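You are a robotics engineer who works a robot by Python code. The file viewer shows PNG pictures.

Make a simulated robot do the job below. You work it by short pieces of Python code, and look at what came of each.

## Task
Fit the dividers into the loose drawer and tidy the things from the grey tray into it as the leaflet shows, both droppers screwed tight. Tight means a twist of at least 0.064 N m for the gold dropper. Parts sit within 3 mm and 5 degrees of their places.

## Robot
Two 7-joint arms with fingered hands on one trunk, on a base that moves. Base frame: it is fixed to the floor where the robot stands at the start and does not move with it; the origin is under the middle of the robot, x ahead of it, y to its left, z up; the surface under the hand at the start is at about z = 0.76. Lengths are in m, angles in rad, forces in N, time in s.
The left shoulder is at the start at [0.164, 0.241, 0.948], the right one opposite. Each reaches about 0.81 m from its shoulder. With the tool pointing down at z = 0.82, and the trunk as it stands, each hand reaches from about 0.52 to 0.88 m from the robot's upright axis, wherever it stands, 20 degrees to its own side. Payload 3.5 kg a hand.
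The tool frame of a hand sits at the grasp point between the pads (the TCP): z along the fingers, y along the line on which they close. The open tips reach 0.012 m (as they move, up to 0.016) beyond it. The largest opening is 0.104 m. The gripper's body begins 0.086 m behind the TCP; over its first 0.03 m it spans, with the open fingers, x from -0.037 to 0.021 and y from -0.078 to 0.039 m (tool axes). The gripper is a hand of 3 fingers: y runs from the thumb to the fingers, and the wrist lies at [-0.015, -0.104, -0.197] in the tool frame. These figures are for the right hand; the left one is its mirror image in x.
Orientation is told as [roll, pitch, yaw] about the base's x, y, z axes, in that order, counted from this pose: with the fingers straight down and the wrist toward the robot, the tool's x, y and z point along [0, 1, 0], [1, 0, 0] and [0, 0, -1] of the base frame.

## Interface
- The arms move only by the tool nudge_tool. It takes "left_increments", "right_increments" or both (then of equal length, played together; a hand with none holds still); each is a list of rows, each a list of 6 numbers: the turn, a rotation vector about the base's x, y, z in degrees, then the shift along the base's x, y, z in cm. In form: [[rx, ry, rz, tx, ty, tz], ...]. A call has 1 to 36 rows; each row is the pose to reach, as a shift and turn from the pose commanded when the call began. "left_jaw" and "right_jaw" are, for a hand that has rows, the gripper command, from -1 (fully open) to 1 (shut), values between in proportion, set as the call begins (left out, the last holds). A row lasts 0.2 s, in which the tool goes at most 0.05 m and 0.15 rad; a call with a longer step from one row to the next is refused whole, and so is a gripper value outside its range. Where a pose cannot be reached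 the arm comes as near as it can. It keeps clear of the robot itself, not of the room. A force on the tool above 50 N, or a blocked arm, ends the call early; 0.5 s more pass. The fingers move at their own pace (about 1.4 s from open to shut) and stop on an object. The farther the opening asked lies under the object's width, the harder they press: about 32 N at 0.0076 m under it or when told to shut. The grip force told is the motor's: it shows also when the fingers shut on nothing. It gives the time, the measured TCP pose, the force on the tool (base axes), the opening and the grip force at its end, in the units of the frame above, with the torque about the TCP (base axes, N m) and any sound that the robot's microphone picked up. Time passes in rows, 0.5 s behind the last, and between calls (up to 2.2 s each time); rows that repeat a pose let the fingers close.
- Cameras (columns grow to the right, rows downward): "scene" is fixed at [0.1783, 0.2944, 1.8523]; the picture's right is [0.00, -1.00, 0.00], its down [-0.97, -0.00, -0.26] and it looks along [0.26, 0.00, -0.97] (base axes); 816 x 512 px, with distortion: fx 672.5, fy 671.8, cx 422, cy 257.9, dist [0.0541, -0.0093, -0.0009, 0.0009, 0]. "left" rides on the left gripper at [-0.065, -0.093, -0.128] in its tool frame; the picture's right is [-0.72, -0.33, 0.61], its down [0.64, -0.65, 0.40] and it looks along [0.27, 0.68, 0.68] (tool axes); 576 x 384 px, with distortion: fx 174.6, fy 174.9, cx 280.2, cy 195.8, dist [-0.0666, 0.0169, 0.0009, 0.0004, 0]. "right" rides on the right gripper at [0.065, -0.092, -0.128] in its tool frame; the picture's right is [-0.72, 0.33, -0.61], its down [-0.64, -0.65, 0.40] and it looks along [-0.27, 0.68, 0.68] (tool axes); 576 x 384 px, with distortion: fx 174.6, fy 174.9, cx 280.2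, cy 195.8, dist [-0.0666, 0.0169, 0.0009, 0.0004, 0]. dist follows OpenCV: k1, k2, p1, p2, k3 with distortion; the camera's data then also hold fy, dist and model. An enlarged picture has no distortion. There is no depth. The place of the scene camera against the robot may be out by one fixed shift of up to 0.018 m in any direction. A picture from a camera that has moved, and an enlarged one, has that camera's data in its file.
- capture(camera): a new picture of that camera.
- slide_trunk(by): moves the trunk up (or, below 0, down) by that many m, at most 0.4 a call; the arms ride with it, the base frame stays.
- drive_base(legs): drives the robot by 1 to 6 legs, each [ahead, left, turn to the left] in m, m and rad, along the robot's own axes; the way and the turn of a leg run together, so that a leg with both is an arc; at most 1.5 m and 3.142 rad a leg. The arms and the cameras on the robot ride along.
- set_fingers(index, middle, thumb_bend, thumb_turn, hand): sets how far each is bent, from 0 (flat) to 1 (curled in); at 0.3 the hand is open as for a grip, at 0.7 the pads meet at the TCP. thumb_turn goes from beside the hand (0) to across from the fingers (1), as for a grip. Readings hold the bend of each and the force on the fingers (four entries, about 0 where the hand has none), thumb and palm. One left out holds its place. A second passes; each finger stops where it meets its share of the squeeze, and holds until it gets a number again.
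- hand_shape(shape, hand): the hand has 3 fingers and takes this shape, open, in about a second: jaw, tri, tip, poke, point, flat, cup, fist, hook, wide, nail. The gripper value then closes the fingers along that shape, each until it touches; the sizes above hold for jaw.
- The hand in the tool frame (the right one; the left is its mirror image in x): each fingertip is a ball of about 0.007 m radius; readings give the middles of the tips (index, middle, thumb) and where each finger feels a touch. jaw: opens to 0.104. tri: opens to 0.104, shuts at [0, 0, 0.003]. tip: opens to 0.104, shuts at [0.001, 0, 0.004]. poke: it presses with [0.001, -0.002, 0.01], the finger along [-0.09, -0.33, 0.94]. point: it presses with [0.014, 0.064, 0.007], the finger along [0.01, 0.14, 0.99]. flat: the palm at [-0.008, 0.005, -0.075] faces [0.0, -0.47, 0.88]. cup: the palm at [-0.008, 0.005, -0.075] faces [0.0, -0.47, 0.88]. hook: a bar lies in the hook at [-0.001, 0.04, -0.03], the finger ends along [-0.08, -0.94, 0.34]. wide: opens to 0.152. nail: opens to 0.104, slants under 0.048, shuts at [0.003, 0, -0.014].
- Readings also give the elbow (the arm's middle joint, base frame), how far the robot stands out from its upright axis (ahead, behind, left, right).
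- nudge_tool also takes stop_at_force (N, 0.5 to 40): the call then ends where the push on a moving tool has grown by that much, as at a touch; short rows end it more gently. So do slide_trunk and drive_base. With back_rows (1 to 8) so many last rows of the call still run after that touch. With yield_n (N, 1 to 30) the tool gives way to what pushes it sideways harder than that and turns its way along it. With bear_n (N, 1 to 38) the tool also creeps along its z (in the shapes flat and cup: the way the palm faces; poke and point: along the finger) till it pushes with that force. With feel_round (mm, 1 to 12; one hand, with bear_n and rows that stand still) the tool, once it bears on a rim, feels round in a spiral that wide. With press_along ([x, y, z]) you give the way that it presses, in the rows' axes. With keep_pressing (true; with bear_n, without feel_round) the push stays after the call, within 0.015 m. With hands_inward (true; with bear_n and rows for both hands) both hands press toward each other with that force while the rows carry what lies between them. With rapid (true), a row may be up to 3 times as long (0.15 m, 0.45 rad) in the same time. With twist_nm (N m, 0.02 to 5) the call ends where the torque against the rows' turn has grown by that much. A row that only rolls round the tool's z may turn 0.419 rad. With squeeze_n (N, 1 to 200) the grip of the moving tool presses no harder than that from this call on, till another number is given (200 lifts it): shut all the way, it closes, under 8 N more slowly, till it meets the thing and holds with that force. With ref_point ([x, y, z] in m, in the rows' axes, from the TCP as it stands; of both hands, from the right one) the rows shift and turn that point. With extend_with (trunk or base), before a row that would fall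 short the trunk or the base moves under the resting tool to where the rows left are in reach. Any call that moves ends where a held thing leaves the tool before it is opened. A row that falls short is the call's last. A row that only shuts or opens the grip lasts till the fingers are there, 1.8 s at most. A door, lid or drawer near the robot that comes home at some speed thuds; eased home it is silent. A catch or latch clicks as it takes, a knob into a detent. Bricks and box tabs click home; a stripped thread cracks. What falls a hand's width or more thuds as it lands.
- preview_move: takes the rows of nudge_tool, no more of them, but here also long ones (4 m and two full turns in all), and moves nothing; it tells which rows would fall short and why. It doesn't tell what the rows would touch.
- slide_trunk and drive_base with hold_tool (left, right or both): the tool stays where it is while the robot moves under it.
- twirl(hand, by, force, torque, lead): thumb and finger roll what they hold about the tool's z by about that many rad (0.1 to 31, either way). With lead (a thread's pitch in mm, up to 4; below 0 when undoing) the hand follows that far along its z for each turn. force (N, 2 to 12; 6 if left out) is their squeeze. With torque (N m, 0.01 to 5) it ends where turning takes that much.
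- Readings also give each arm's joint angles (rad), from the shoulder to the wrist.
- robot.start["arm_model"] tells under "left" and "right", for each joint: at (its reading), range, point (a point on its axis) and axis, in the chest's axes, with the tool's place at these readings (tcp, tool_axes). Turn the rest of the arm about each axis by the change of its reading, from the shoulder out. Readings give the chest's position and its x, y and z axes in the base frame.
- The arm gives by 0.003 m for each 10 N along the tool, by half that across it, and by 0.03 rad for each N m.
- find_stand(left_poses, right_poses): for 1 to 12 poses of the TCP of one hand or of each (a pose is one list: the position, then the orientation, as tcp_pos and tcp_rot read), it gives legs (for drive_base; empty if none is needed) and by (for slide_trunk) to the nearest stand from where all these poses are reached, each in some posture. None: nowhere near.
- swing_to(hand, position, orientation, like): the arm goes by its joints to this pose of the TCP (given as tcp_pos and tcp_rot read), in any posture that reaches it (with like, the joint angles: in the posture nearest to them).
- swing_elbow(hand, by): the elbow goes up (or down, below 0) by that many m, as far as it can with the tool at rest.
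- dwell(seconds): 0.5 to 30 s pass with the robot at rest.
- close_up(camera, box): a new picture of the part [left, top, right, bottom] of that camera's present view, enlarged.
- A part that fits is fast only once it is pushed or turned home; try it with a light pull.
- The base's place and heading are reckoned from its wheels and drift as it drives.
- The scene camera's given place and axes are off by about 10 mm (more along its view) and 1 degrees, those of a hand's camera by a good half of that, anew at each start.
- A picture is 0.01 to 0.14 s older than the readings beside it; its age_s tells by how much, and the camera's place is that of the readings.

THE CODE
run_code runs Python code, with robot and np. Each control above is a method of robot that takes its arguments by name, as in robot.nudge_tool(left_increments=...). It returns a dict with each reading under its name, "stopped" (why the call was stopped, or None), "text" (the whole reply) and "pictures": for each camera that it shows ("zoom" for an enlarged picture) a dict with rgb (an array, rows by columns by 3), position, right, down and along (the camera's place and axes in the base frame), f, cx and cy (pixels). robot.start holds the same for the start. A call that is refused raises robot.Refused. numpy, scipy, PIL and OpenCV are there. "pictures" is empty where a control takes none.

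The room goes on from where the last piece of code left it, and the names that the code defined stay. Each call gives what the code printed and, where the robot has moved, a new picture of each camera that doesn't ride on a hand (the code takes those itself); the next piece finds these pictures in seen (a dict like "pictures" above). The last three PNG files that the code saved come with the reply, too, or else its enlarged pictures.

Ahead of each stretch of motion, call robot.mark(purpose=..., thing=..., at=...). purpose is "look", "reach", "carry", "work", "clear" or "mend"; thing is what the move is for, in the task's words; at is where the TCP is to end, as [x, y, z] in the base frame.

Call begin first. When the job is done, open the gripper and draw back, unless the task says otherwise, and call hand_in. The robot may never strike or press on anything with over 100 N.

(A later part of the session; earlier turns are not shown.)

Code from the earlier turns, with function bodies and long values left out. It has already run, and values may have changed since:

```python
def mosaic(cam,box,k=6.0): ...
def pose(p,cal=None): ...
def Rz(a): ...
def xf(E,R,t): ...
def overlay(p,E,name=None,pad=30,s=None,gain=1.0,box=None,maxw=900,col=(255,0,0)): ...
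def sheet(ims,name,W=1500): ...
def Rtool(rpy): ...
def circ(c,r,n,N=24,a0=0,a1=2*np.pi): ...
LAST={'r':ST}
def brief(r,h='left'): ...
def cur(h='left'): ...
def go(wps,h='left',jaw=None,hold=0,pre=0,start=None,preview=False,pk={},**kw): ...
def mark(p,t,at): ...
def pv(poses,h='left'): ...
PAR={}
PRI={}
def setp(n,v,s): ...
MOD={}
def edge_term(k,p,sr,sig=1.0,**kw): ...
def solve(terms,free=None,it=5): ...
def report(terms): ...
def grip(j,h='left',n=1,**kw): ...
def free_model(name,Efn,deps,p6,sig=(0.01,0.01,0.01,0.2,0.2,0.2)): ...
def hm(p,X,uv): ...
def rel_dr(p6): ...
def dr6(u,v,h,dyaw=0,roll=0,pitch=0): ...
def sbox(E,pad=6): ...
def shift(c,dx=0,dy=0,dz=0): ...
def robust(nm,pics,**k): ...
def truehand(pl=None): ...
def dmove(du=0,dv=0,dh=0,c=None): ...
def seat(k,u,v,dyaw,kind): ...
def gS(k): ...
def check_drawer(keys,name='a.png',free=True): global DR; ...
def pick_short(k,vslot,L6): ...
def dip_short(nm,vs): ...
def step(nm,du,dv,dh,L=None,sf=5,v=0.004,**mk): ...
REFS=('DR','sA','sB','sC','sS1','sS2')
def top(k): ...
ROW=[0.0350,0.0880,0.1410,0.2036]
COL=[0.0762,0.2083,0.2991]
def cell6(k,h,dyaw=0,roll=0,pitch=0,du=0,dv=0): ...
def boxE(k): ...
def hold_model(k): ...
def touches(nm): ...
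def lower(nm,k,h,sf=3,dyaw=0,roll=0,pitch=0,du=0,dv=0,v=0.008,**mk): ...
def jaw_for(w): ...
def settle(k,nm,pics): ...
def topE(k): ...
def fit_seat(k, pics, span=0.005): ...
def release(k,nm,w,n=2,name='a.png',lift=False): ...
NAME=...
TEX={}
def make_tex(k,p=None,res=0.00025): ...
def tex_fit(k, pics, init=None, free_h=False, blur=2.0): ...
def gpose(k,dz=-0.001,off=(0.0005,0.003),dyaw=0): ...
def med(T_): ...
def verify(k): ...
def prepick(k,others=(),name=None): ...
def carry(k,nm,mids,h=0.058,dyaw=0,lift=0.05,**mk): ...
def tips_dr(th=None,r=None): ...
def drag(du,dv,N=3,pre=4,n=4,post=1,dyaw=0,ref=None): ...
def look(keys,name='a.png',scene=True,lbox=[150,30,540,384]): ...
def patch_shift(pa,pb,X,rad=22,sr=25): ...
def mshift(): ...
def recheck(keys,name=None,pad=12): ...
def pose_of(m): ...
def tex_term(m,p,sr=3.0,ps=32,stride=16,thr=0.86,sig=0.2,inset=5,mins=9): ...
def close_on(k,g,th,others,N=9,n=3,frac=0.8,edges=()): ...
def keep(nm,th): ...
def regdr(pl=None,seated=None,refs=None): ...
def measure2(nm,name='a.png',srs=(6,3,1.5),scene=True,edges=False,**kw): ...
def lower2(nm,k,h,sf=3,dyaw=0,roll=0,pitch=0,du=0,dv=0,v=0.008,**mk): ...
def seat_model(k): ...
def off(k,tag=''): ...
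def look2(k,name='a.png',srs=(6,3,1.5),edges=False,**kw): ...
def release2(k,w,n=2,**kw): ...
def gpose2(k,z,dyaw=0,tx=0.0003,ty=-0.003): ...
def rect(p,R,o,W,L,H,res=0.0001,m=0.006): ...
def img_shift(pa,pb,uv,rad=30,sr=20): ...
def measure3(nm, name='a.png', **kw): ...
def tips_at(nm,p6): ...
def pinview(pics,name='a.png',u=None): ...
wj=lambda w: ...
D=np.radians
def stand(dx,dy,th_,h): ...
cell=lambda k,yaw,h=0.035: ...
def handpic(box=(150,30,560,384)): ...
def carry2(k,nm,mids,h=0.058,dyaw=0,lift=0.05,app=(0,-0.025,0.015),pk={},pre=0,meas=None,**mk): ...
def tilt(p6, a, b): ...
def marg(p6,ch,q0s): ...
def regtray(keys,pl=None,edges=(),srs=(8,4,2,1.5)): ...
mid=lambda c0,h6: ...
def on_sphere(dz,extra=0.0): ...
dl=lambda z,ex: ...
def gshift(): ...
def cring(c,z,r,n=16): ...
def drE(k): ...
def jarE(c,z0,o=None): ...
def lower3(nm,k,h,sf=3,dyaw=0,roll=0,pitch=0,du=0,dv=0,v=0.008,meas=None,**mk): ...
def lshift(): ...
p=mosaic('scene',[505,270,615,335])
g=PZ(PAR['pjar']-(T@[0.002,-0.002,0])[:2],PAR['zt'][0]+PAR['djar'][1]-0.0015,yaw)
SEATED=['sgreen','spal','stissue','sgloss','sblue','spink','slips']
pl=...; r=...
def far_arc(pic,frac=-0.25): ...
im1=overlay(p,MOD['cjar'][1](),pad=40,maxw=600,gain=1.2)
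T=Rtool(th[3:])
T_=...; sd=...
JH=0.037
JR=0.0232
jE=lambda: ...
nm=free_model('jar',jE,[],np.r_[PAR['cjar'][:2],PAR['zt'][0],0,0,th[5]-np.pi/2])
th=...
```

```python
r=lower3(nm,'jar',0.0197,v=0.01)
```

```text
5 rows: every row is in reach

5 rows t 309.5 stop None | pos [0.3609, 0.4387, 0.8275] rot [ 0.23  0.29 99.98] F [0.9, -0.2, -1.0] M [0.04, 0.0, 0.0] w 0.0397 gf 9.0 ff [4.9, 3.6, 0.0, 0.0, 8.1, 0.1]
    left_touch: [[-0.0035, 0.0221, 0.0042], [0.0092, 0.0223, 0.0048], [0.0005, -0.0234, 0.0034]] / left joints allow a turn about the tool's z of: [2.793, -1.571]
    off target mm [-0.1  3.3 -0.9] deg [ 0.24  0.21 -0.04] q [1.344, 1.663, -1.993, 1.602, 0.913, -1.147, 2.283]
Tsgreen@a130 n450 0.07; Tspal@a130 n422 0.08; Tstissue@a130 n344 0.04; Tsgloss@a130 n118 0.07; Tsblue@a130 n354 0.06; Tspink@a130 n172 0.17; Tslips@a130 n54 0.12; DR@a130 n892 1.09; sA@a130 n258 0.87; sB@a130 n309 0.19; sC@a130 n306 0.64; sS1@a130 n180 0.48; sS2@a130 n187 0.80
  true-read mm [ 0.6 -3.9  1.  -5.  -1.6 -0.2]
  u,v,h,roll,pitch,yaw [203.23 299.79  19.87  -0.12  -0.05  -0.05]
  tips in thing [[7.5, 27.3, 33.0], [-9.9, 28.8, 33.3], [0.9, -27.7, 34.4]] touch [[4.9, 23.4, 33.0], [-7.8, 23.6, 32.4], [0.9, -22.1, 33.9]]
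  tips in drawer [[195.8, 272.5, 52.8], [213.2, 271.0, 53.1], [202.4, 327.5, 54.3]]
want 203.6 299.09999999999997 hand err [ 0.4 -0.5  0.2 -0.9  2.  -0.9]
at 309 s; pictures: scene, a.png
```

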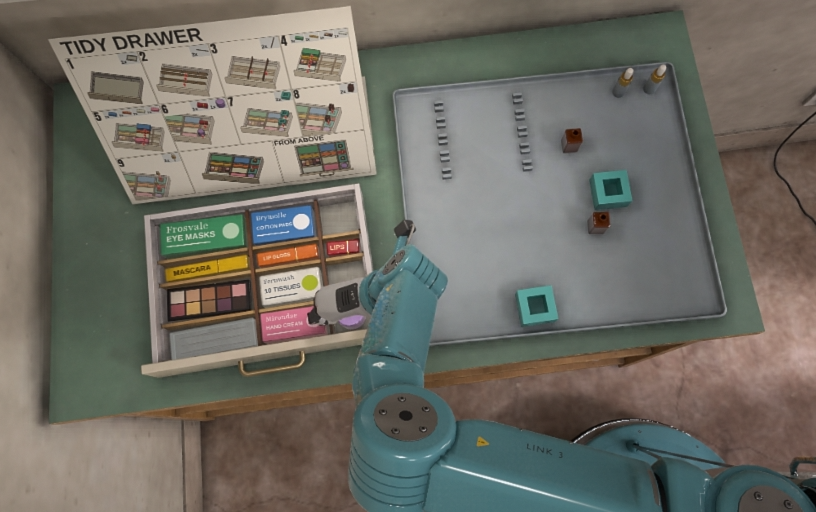

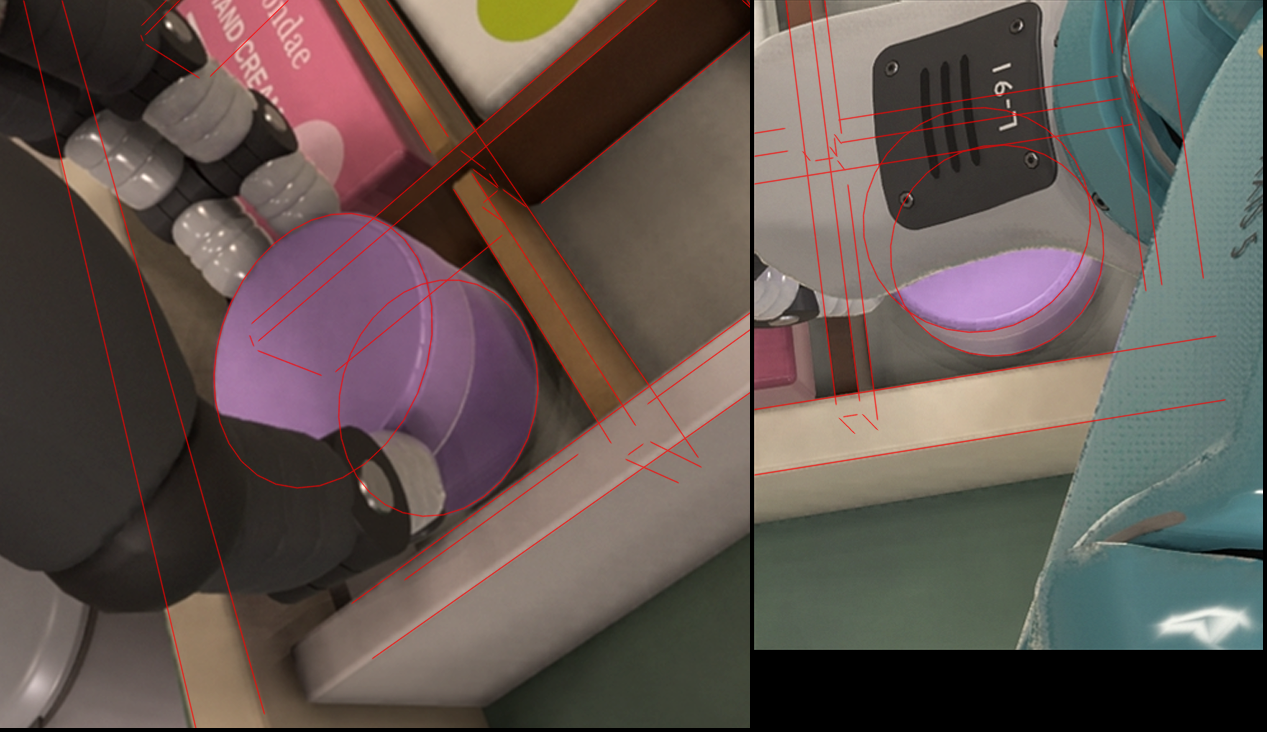

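```python
mark('clear',NAME['jar'],cur()); r=grip(jaw_for(0.058),n=2)
setp('sjar',[ROW[3],COL[2]],[0.01,0.01])
def sjE(): return circ(dr6(*PAR['sjar'],JH)[:3],JR,[0,0,1],N=40)
MOD['sjar']=(['sjar','DRp'],sjE)
def jar_fit(pic,srs=(14,9,5,3),frac=-0.1):
    PRI['sjar']=(PAR['sjar'].copy(),np.array([.01,.01])); o=pose(pic)[1]; c=dr6(*PAR['sjar'],JH)[:3]; dirn=(c-o)[:2]/np.linalg.norm((c-o)[:2])
    idx=[i for i,e in enumerate(sjE()) if ((e[0]+e[1])[:2]/2-c[:2])@dirn>frac*0.023]; MOD['ajar']=(['sjar','DRp'],lambda:[sjE()[i] for i in idx])
    for sr in srs: T_=[edge_term('ajar',pic,sr,thr=1.5)]; solve(T_,free=['sjar'])
    report(T_); e=(PAR['sjar']-[ROW[3],COL[2]])*1000; print('  jar off (%s): du %.1f dv %.1f'%(pic['cam'],*e))
pl,th=regdr(seated=['stissue','sgloss','sblue','spink']); jar_fit(pl); ps_=mosaic('scene',sbox(sjE(),14)); print(tips_dr())
sheet([overlay(pl,sjE(),pad=120,maxw=700,gain=1.3),overlay(ps_,sjE(),pad=80,maxw=600,gain=1.2)],'a.png',W=1400)
```

```text
t 311.0 stop None | pos [0.3609, 0.4387, 0.8276] rot [ 0.17  0.29 99.98] F [-0.1, 0.6, -0.2] M [-0.02, 0.01, -0.03] w 0.0568 gf 0.2 ff [0.1, 0.0, 0.0, 0.0, 0.0, 0.1]
    left_mean force: [0.0, 0.13, -0.4] / right_mean force: [0.22, 0.16, 0.08] / left joints allow a turn about the tool's z of: [2.793, -1.571]
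    tips [[-0.0058, 0.0359, 0.0041], [0.0105, 0.0363, 0.0038], [0.0, -0.0377, 0.0026]]
Tstissue@a131 n344 0.04; Tsgloss@a131 n118 0.07; Tsblue@a131 n354 0.02; Tspink@a131 n166 0.03; DR@a131 n865 0.92; sA@a131 n259 0.90; sB@a131 n311 0.35; sC@a131 n314 0.47; sS1@a131 n181 0.43; sS2@a131 n189 0.71
  true-read mm [ 0.9 -4.   1.1 -1.5 -2.6  1.2]
ajar@a131 n44 0.23
  jar off (left): du -2.2 dv -4.5
[[195.81 262.72  53.07]
 [212.11 262.33  53.39]
 [201.57 336.32  54.76]]
at 311 s; pictures: scene, a.png
```

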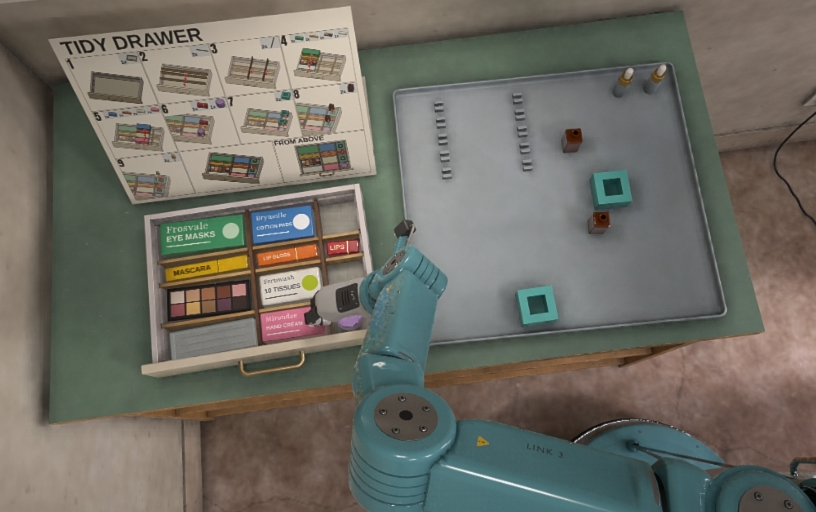

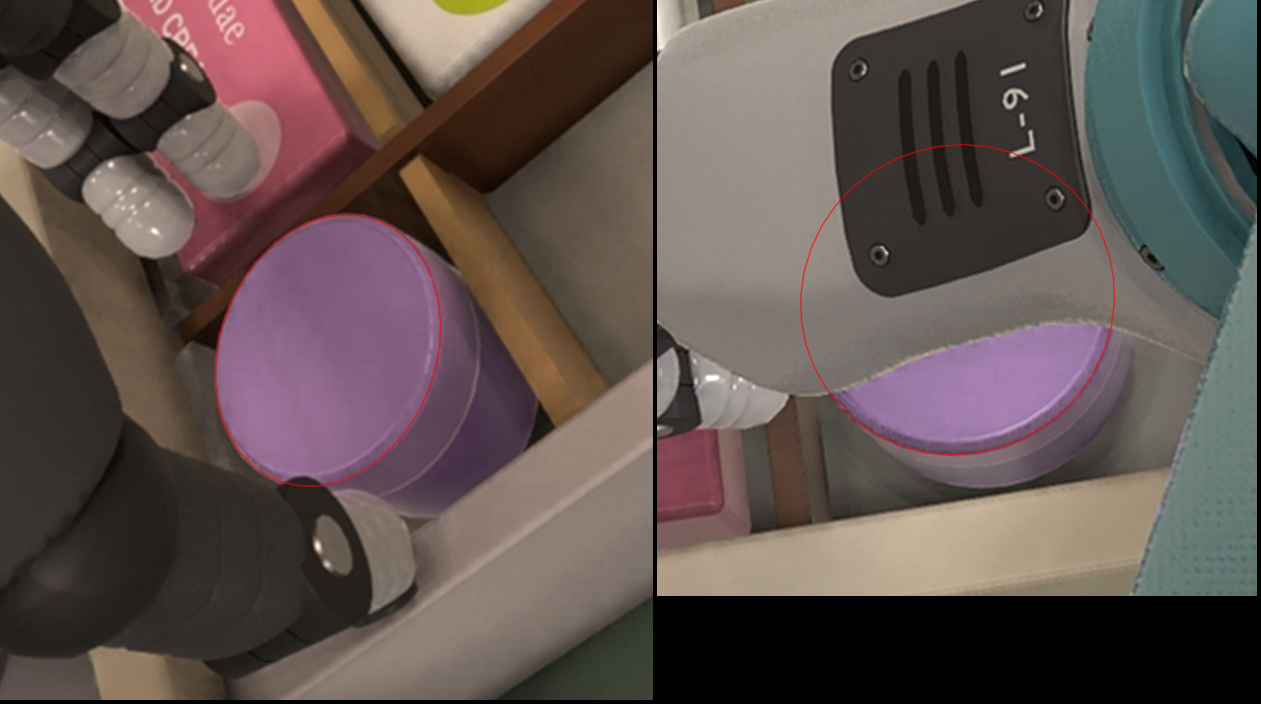

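```python
import inspect
pl,th=regdr(); print(tips_dr(th).round(1)); print(LAST['r']['text'][:1800])
ps_=mosaic('scene',[140,195,385,365])
sheet([overlay(pl,sjE(),box=[0,0,pl['rgb'].shape[1],pl['rgb'].shape[0]],maxw=900,gain=1.3),overlay(ps_,sjE(),box=[0,0,ps_['rgb'].shape[1],ps_['rgb'].shape[0]],maxw=900,gain=1.3)],'a.png',W=1800)
print(SEATED,REFS,JH)
```

```text
Tsgreen@a132 n456 0.07; Tspal@a132 n422 0.07; Tstissue@a132 n344 0.04; Tsgloss@a132 n118 0.07; Tsblue@a132 n354 0.06; Tspink@a132 n164 0.18; Tslips@a132 n54 0.12; DR@a132 n880 1.07; sA@a132 n260 0.86; sB@a132 n308 0.18; sC@a132 n308 0.64; sS1@a132 n183 0.56; sS2@a132 n187 0.77
  true-read mm [ 0.6 -3.9  0.8 -4.8 -1.9 -0. ]
[[196.  262.6  52.8]
 [212.3 262.2  53. ]
 [201.9 336.2  54.5]]
t: 311.0
left_tcp_pos: [0.3609, 0.4387, 0.8276]
left_tcp_rot: [0.003, 0.005, 1.745]
left_wrist_force: [-0.1, 0.6, -0.2]
left_mean force: [0.0, 0.13, -0.4]
left_moment: [-0.02, 0.01, -0.03]
left_grip_width: 0.0568
left_grasp_force: 0.2
left_shape: jaw
left_bend: [0.48, 0.48, 0.48, 1.0]
left_finger forces: [0.1, 0.0, 0.0, 0.0, 0.0, 0.1]
left_fingertips: [[-0.0058, 0.0359, 0.0041], [0.0105, 0.0363, 0.0038], [0.0, -0.0377, 0.0026]]
left_joint angles: [1.344, 1.663, -1.993, 1.602, 0.913, -1.147, 2.283]
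left_elbow: [0.1596, 0.3342, 1.2219]
right_tcp_pos: [0.5096, -0.4089, 1.3452]
right_tcp_rot: [-0.001, 0.002, -0.221]
right_wrist_force: [1.0, 0.5, 0.2]
right_mean force: [0.22, 0.16, 0.08]
right_moment: [0.02, 0.01, 0.03]
right_grip_width: 0.1038
right_grasp_force: 0.0
right_shape: jaw
right_bend: [0.3, 0.3, 0.3, 0.97]
right_finger forces: [0.1, 0.0, 0.0, 0.0, 0.1, 0.0]
right_fingertips: [[0.0068, 0.0577, 0.0028], [-0.0107, 0.0586, 0.0037], [0.0002, -0.0592, 0.0017]]
right_joint angles: [2.246, 0.305, -1.365, 1.141, -1.716, 1.705, -2.321]
right_elbow: [0.2204, -0.5471, 1.3896]
left joints allow a turn about the tool's z of: [2.793, -1.571]
trunk travel left (down, up): [-0.323, 0.431]
robot x, y, heading: [-0.0085, -0.1825, -0.218]
stands out: [0.634, 0.24, 0.749, 0.376]
chest position: [0.028, -0.1925, 1.2297]
chest axes: [[0.9697, -0.2183, -0.1094], [0.2197, 0.9756, 0.0], [0.1068, -0.024, 0.994]]
['sgreen', 'spal', 'stissue', 'sgloss', 'sblue', 'spink', 'slips'] ('DR', 'sA', 'sB', 'sC', 'sS1', 'sS2') 0.037
at 311 s; pictures: a.png
```

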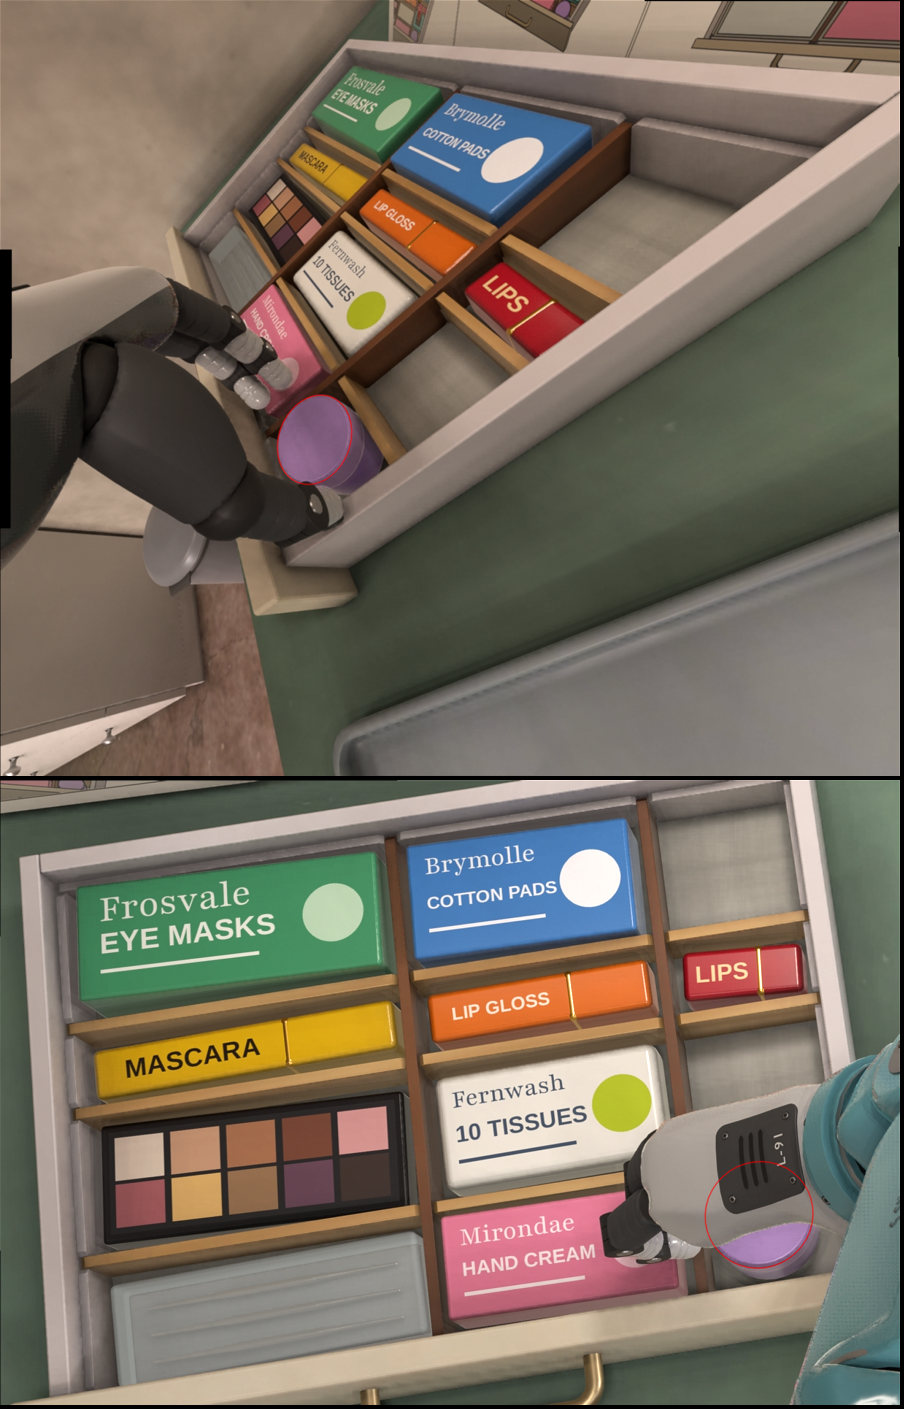

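```python
jar_fit(pl); print(PAR['sjar'], PAR['DRp'], PAR.get('DRd'))
c0=truehand(); print(rel_dr(c0))
# fingers at opening .08: y≈+0.0475
w1=dmove(-0.0025,0.010,0.0,c0); w2=dmove(-0.0027,0.0105,-0.0155,c0)
mark('reach',NAME['jar'],w2)
r=go([w1,w2],start=c0,jaw=jaw_for(0.08),pre=1,pk=dict(v=0.02,blend=0.003),stop_at_force=4)
pl,th=regdr(); print(tips_dr(th).round(1)); jar_fit(pl)
overlay(pl,sjE(),'a.png',pad=260,maxw=1100,gain=1.4);
```

```text
ajar@a132 n42 0.19
  jar off (left): du -2.3 dv -4.4
[0.2013 0.2947] [0.5083 0.7638 0.1749 0.7714] None
[201.85 298.46  56.98  -0.1    0.18  89.96]
4 rows t 312.9 stop None | pos [0.3642, 0.4293, 0.8109] rot [ 0.17  0.29 99.98] F [0.9, -0.5, 0.4] M [0.01, -0.01, 0.0] w 0.082 gf 0.0 ff [0.0, 0.1, 0.0, 0.0, 0.1, 0.1]
    left joints allow a turn about the tool's z of: [2.793, -1.571]
    off target mm [-1.8  4.4 -2. ] deg [0.27 0.11 0.  ] q [1.314, 1.611, -2.014, 1.583, 0.911, -1.122, 2.342]
Tsgreen@a133 n426 0.07; Tspal@a133 n428 0.09; Tstissue@a133 n342 0.05; Tsgloss@a133 n118 0.08; Tsblue@a133 n354 0.07; Tspink@a133 n122 0.25; Tslips@a133 n54 0.13; DR@a133 n866 1.13; sA@a133 n239 0.87; sB@a133 n304 0.18; sC@a133 n301 0.61; sS1@a133 n184 0.54; sS2@a133 n188 0.72
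  true-read mm [ 0.7 -3.7  1.4 -4.3 -2.2 -0.1]
[[194.  261.   38.2]
 [211.3 261.4  37.1]
 [200.3 357.2  38.5]]
ajar@a133 n42 0.24
  jar off (left): du -2.2 dv -4.4
at 313 s; pictures: scene, a.png
```

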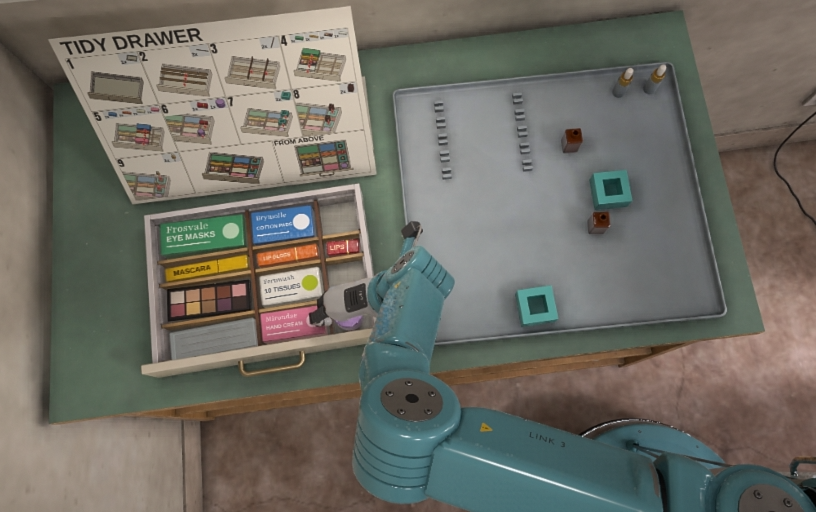

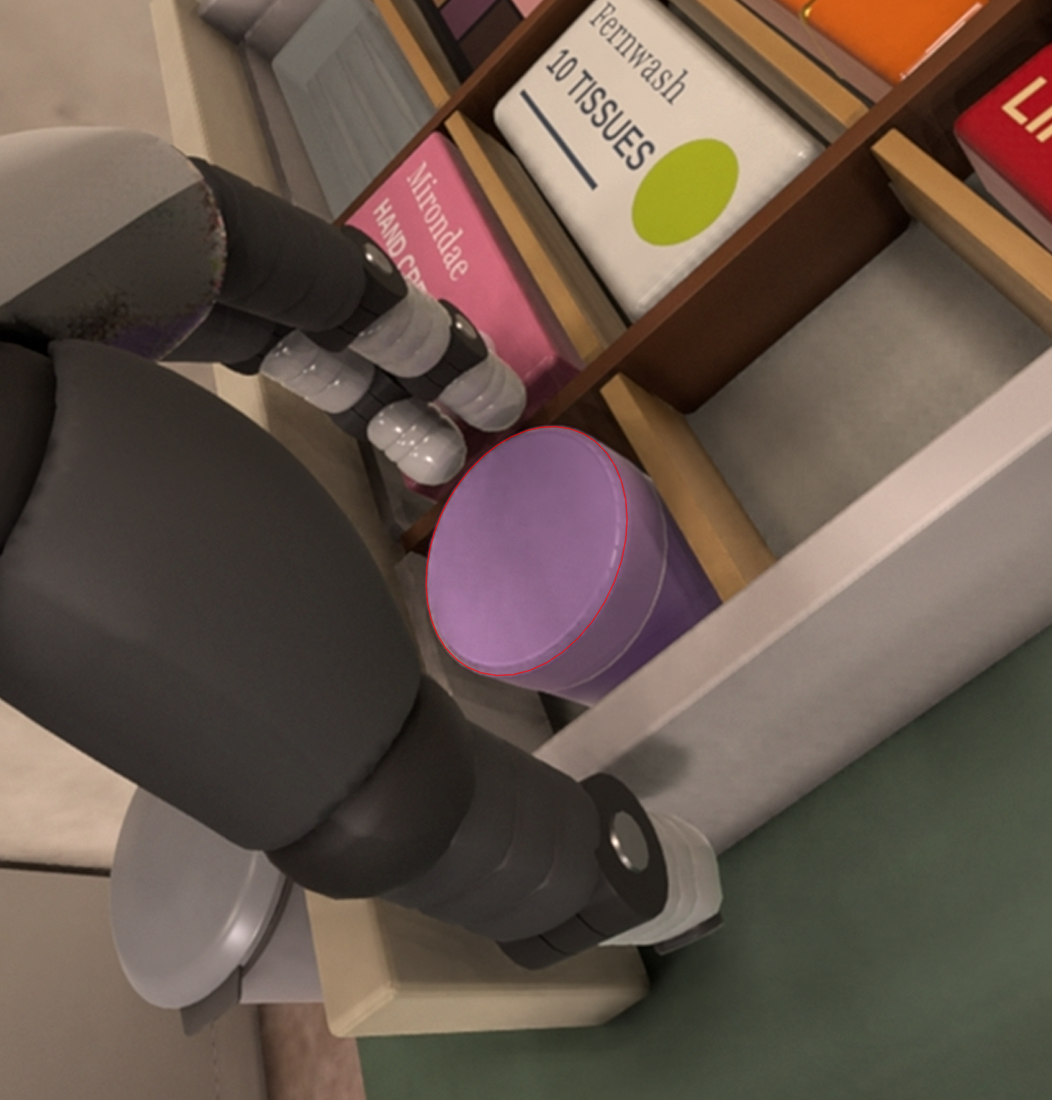

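```python
c0=truehand(); w1=dmove(-0.0012,0.004,-0.0018,c0); w2=dmove(0.0009,0.0088,-0.0018,c0)
mark('work',NAME['jar'],w2)
r=go([w1,w2],start=c0,pk=dict(v=0.008,blend=0.001,vend=0.002),stop_at_force=4)
pl,th=regdr(); print(tips_dr(th).round(1)); jar_fit(pl,srs=(30,20,14,9,5,3))
overlay(pl,sjE(),'a.png',pad=260,maxw=1100,gain=1.4);
```

```text
2 rows t 313.7 stop None | pos [0.3665, 0.4197, 0.8097] rot [ 0.17  0.29 99.98] F [0.5, -0.9, -0.4] M [-0.04, 0.04, 0.01] w 0.082 gf 0.1 ff [0.0, 0.1, 0.0, 0.1, 0.0, 0.0]
    left joints allow a turn about the tool's z of: [2.793, -1.571]
    off target mm [ 1.   3.  -0.8] deg [0.25 0.13 0.  ] q [1.311, 1.602, -2.011, 1.604, 0.904, -1.141, 2.367]
Tsgreen@a134 n410 0.07; Tspal@a134 n426 0.09; Tstissue@a134 n344 0.04; Tsgloss@a134 n118 0.07; Tsblue@a134 n354 0.07; Tspink@a134 n134 0.21; Tslips@a134 n54 0.14; DR@a134 n854 1.20; sA@a134 n236 0.86; sB@a134 n299 0.14; sC@a134 n297 0.58; sS1@a134 n188 0.56; sS2@a134 n189 0.79
  true-read mm [ 0.1 -2.2  1.1 -4.6 -1.7 -0.2]
[[193.6 269.3  36.7]
 [210.9 269.7  35.6]
 [199.9 365.5  37.1]]
ajar@a134 n42 0.33
  jar off (left): du -2.0 dv 0.1
at 314 s; pictures: scene, a.png
```

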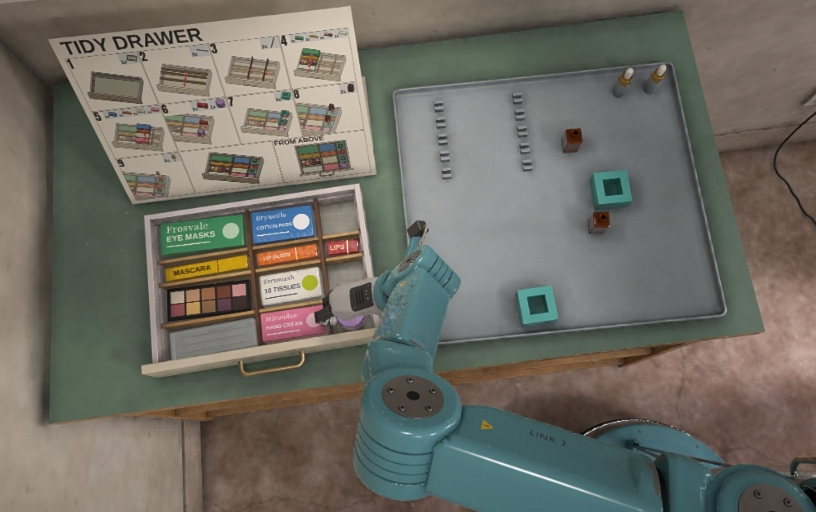

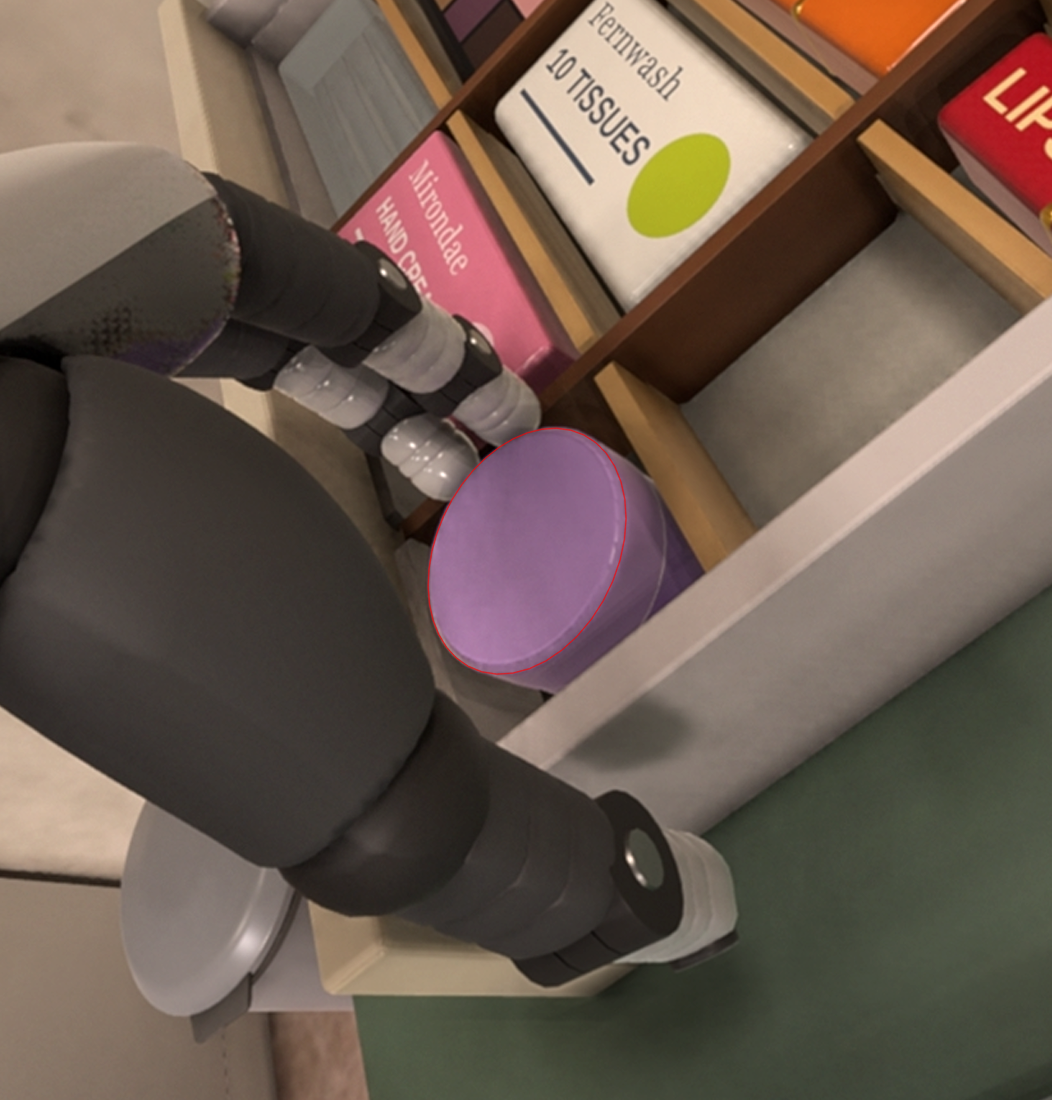

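```python
for k in ['blue','tissue','lips','pink','teal1','teal2','bot1','bot2']: print(k,(PAR['d'+k]*1000).round(1), NAME.get(k))
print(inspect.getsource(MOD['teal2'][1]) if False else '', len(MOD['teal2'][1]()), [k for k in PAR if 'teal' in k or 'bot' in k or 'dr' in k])
p=recheck(['teal1','teal2','bot1','bot2'])
ims=[overlay(p,MOD[k][1](),pad=40,maxw=600,gain=1.4) for k in ['teal1','teal2','bot1','bot2']]
sheet(ims,'a.png',W=1300)
```

```text
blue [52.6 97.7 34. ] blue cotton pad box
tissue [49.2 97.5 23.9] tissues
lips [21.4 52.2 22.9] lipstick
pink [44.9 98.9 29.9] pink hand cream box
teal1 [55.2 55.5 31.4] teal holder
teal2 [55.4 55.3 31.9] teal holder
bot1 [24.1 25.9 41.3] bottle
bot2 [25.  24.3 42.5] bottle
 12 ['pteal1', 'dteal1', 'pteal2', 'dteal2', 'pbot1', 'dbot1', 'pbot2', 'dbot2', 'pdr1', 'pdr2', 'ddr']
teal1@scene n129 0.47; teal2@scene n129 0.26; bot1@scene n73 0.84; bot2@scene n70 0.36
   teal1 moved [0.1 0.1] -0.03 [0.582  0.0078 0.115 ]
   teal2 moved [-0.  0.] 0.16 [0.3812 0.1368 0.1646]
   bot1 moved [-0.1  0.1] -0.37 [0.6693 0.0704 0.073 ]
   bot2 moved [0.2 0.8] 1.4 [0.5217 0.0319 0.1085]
at 314 s; pictures: a.png
```

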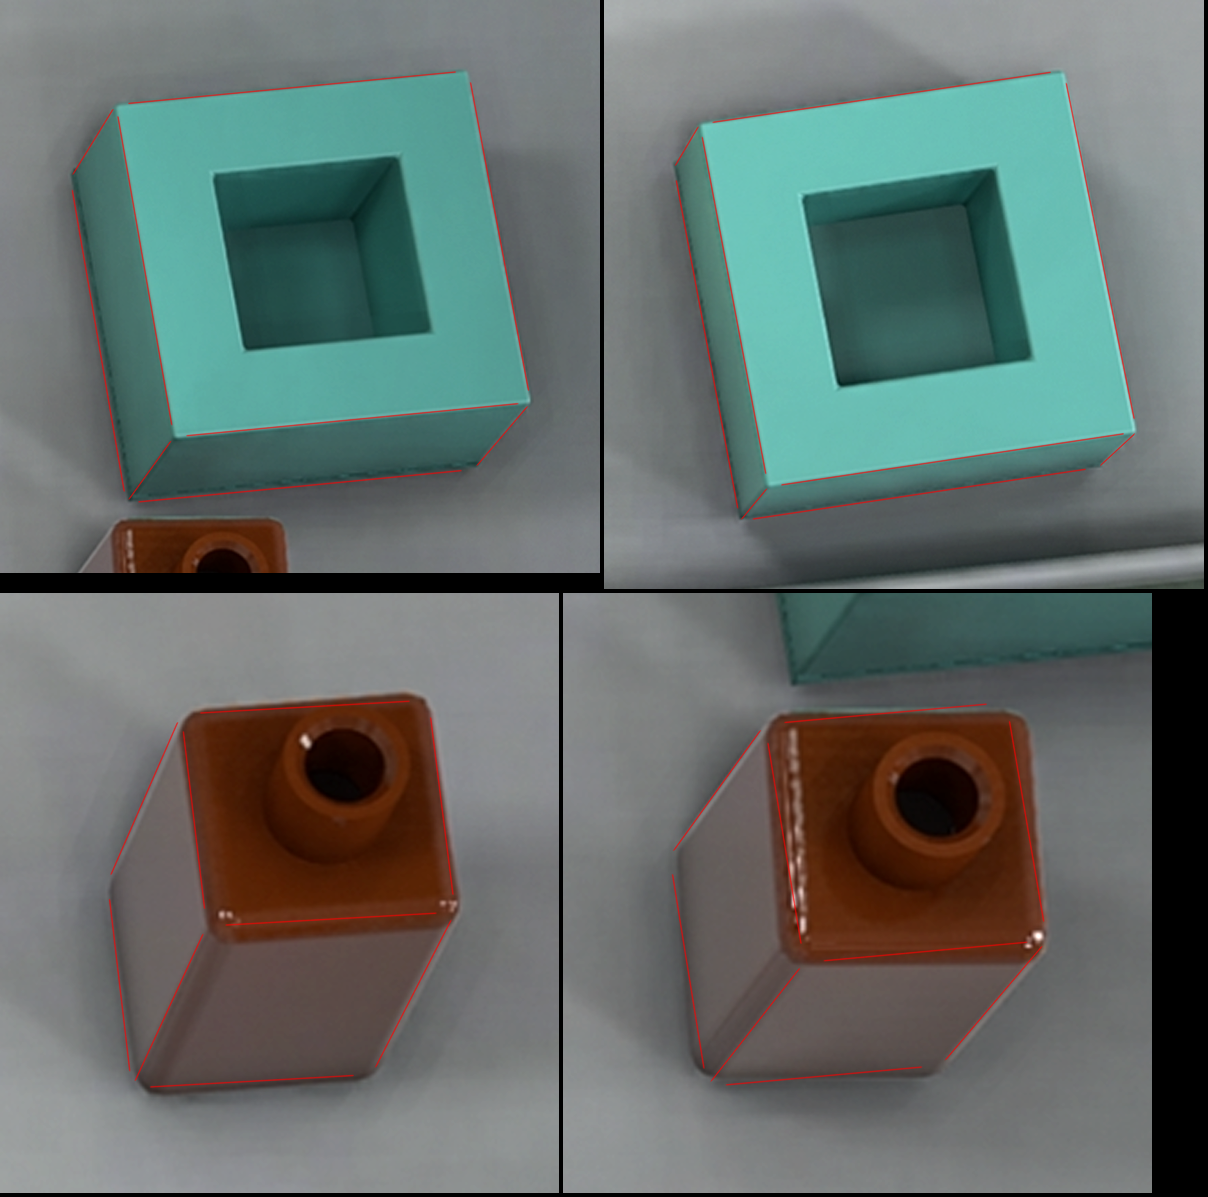

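```python
setp('dpk',[0.0295,0.003,0,0],[0.003,0.01,0.002,0.002])
def pkE(k,floor=True):
    a=PAR['dpk'][0]/2; H=PAR['d'+k][2]; z0=PAR['dpk'][1]; o=np.r_[PAR['dpk'][2:],0]; E=[]
    for q in range(4):
        R=Rz(q*np.pi/2); E.append((o+R@[a,-a+.0015,H],o+R@[a,a-.0015,H],None,None))
        if floor: E.append((o+R@[a,-a+.002,z0],o+R@[a,a-.002,z0],R@[-1,0,0],R@[-1,0,0]))
    return E
for k in ('teal1','teal2'):
    MOD['k'+k]=(['p'+k,'d'+k,'dpk'],lambda k=k:xf(pkE(k),Rz(PAR['p'+k][2]),np.r_[PAR['p'+k][:2],PAR['zt'][0]]))
for sr in (8,5,3): T_=[edge_term('k'+k,p,sr,thr=1.0) for k in ('teal1','teal2')]; solve(T_,free=['dpk'])
report(T_); print(PAR['dpk']*1000)
sheet([overlay(p,MOD['k'+k][1](),pad=80,maxw=650,gain=1.5) for k in ('teal1','teal2')],'a.png',W=1350)
```

```text
kteal1@scene n44 0.15; kteal2@scene n46 0.14
[29.4371  3.7119 -0.0223  0.0539]
at 314 s; pictures: a.png
```

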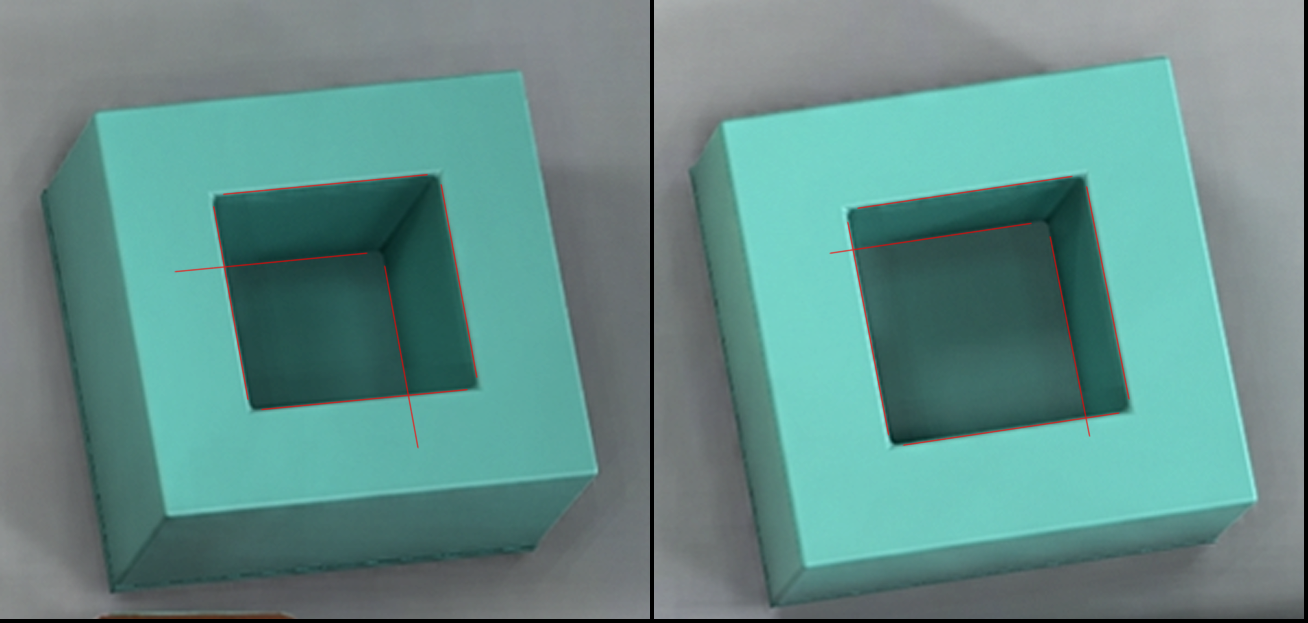

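```python
k='teal1'; c0=truehand(); g=gpose2(k,top(k)-0.001,D(90),tx=0.001,ty=-0.0232); print(g,top(k))
hv=shift(g,dz=0.032)
w0=dmove(0,-0.003,0.008,c0); w1=dmove(0,-0.002,0.052,c0)
wps=[(w0,0.012),w1,shift(g,dx=-0.02,dy=0.05,dz=0.07),shift(g,dz=0.058),hv]
rr=go(wps,start=c0,preview=True,pk=dict(blend=0.03))
print(pv([g]))
if 'every row' in rr['text']:
    mark('reach',NAME[k],g)
    r=go(wps,start=c0,pk=dict(blend=0.03))
    pl,th=regtray(['teal1','bot1','bot2'],edges=('kteal1',))
    overlay(pl,MOD[k][1]()+MOD['k'+k][1]()+MOD['bot1'][1]()+MOD['bot2'][1](),'a.png',pad=120,maxw=1200,gain=1.3)
```

```text
[0.5803 0.031  0.7984 0.     0.     1.6857] 0.7993811340429695
16 rows: every row is in reach

every row is in reach 
16 rows t 317.2 stop None | pos [0.5785, 0.0349, 0.8339] rot [ 0.34  0.   96.89] F [0.9, 0.4, -0.1] M [0.0, 0.01, 0.02] w 0.0818 gf 0.1 ff [0.1, 0.0, 0.0, 0.0, 0.0, 0.0]
    left joints allow a turn about the tool's z of: [2.269, -0.524]
    off target mm [-1.8  3.9  3.5] deg [0.34 0.   0.3 ] q [1.398, 0.503, -1.768, 1.075, 1.147, -1.705, 2.574]
Tteal1@a135 n92 0.04; kteal1@a135 n37 0.65
  true-read mm [ 0.3 -2.9  1.4 -1.4 -0.9 -3.9]
at 317 s; pictures: scene, a.png
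```

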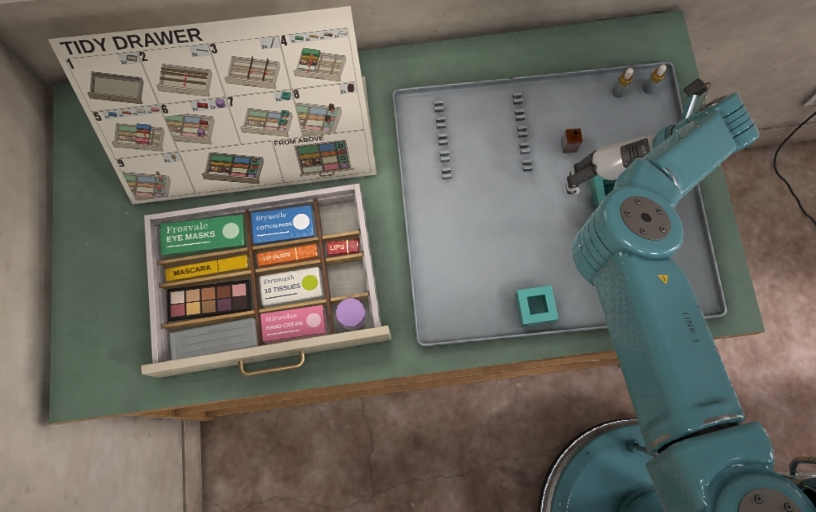

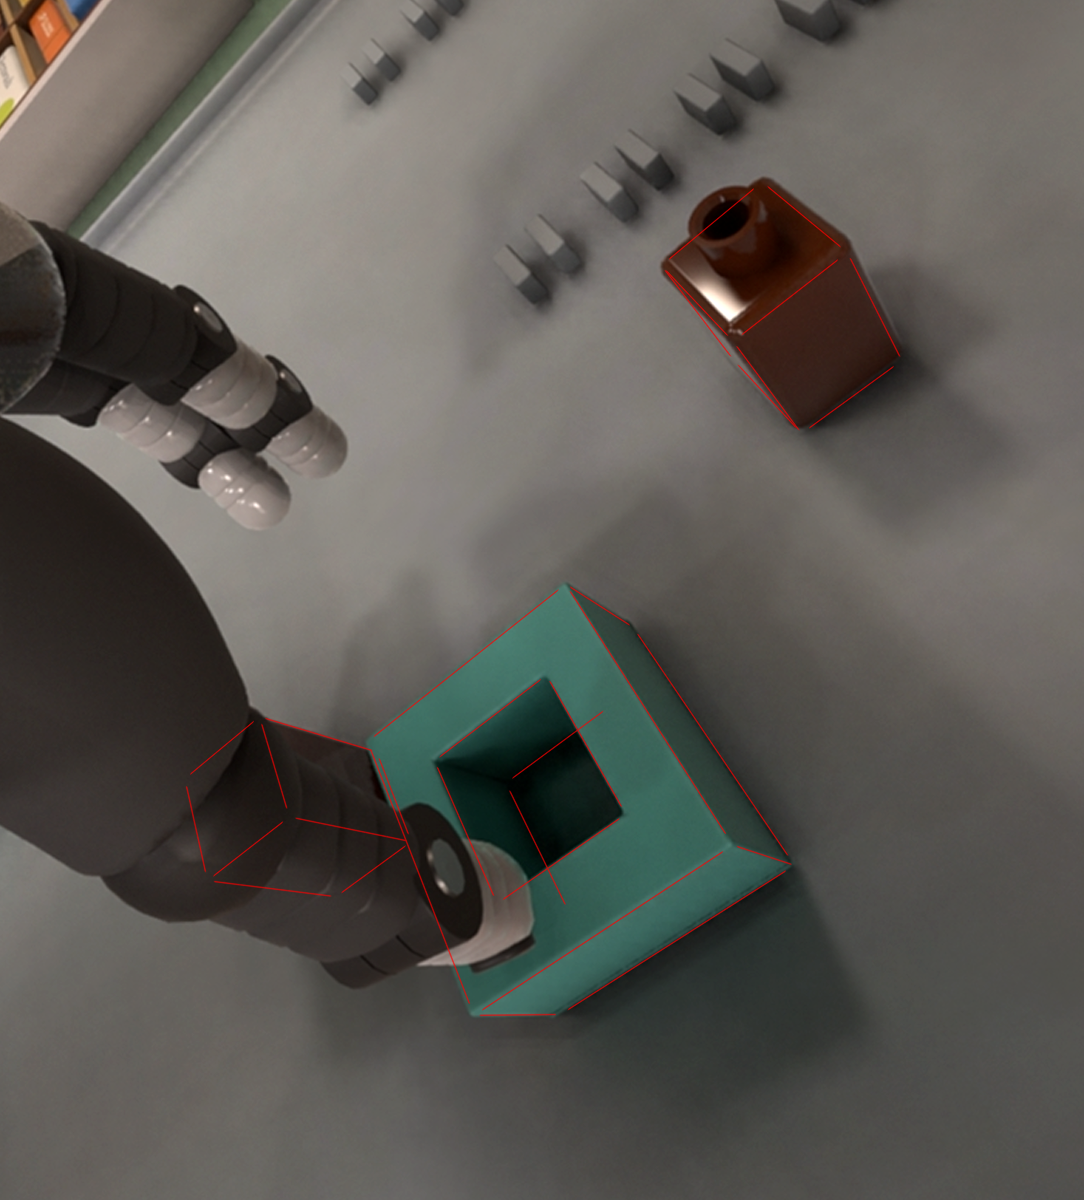

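```python
PB1=pl
pb=mosaic('scene',[140,195,385,365]); PSC6=pb
jar_fit(pb,frac=-2); jar_fit(pb,frac=-0.1)
for kk in ['green','masc','pal','blue','gloss','tissue','pink','lips']:
    m='s'+kk
    if m in TEX:
        sv=PAR[m].copy(); PRI[m]=(sv.copy(),np.array([.01,.01,.2]))
        for sr in (4,2): T_=[tex_term(m,pb,sr)]; solve(T_,free=[m]) if any(T_) else None
        off(kk); PAR[m][:]=sv
overlay(pb,sjE(),'a.png',pad=140,maxw=1000,gain=1.2);
```

```text
ajar@scene n80 0.37
  jar off (scene): du -2.3 dv 0.5
ajar@scene n42 0.29
  jar off (scene): du -2.3 dv 0.5
at 317 s; pictures: a.png
```

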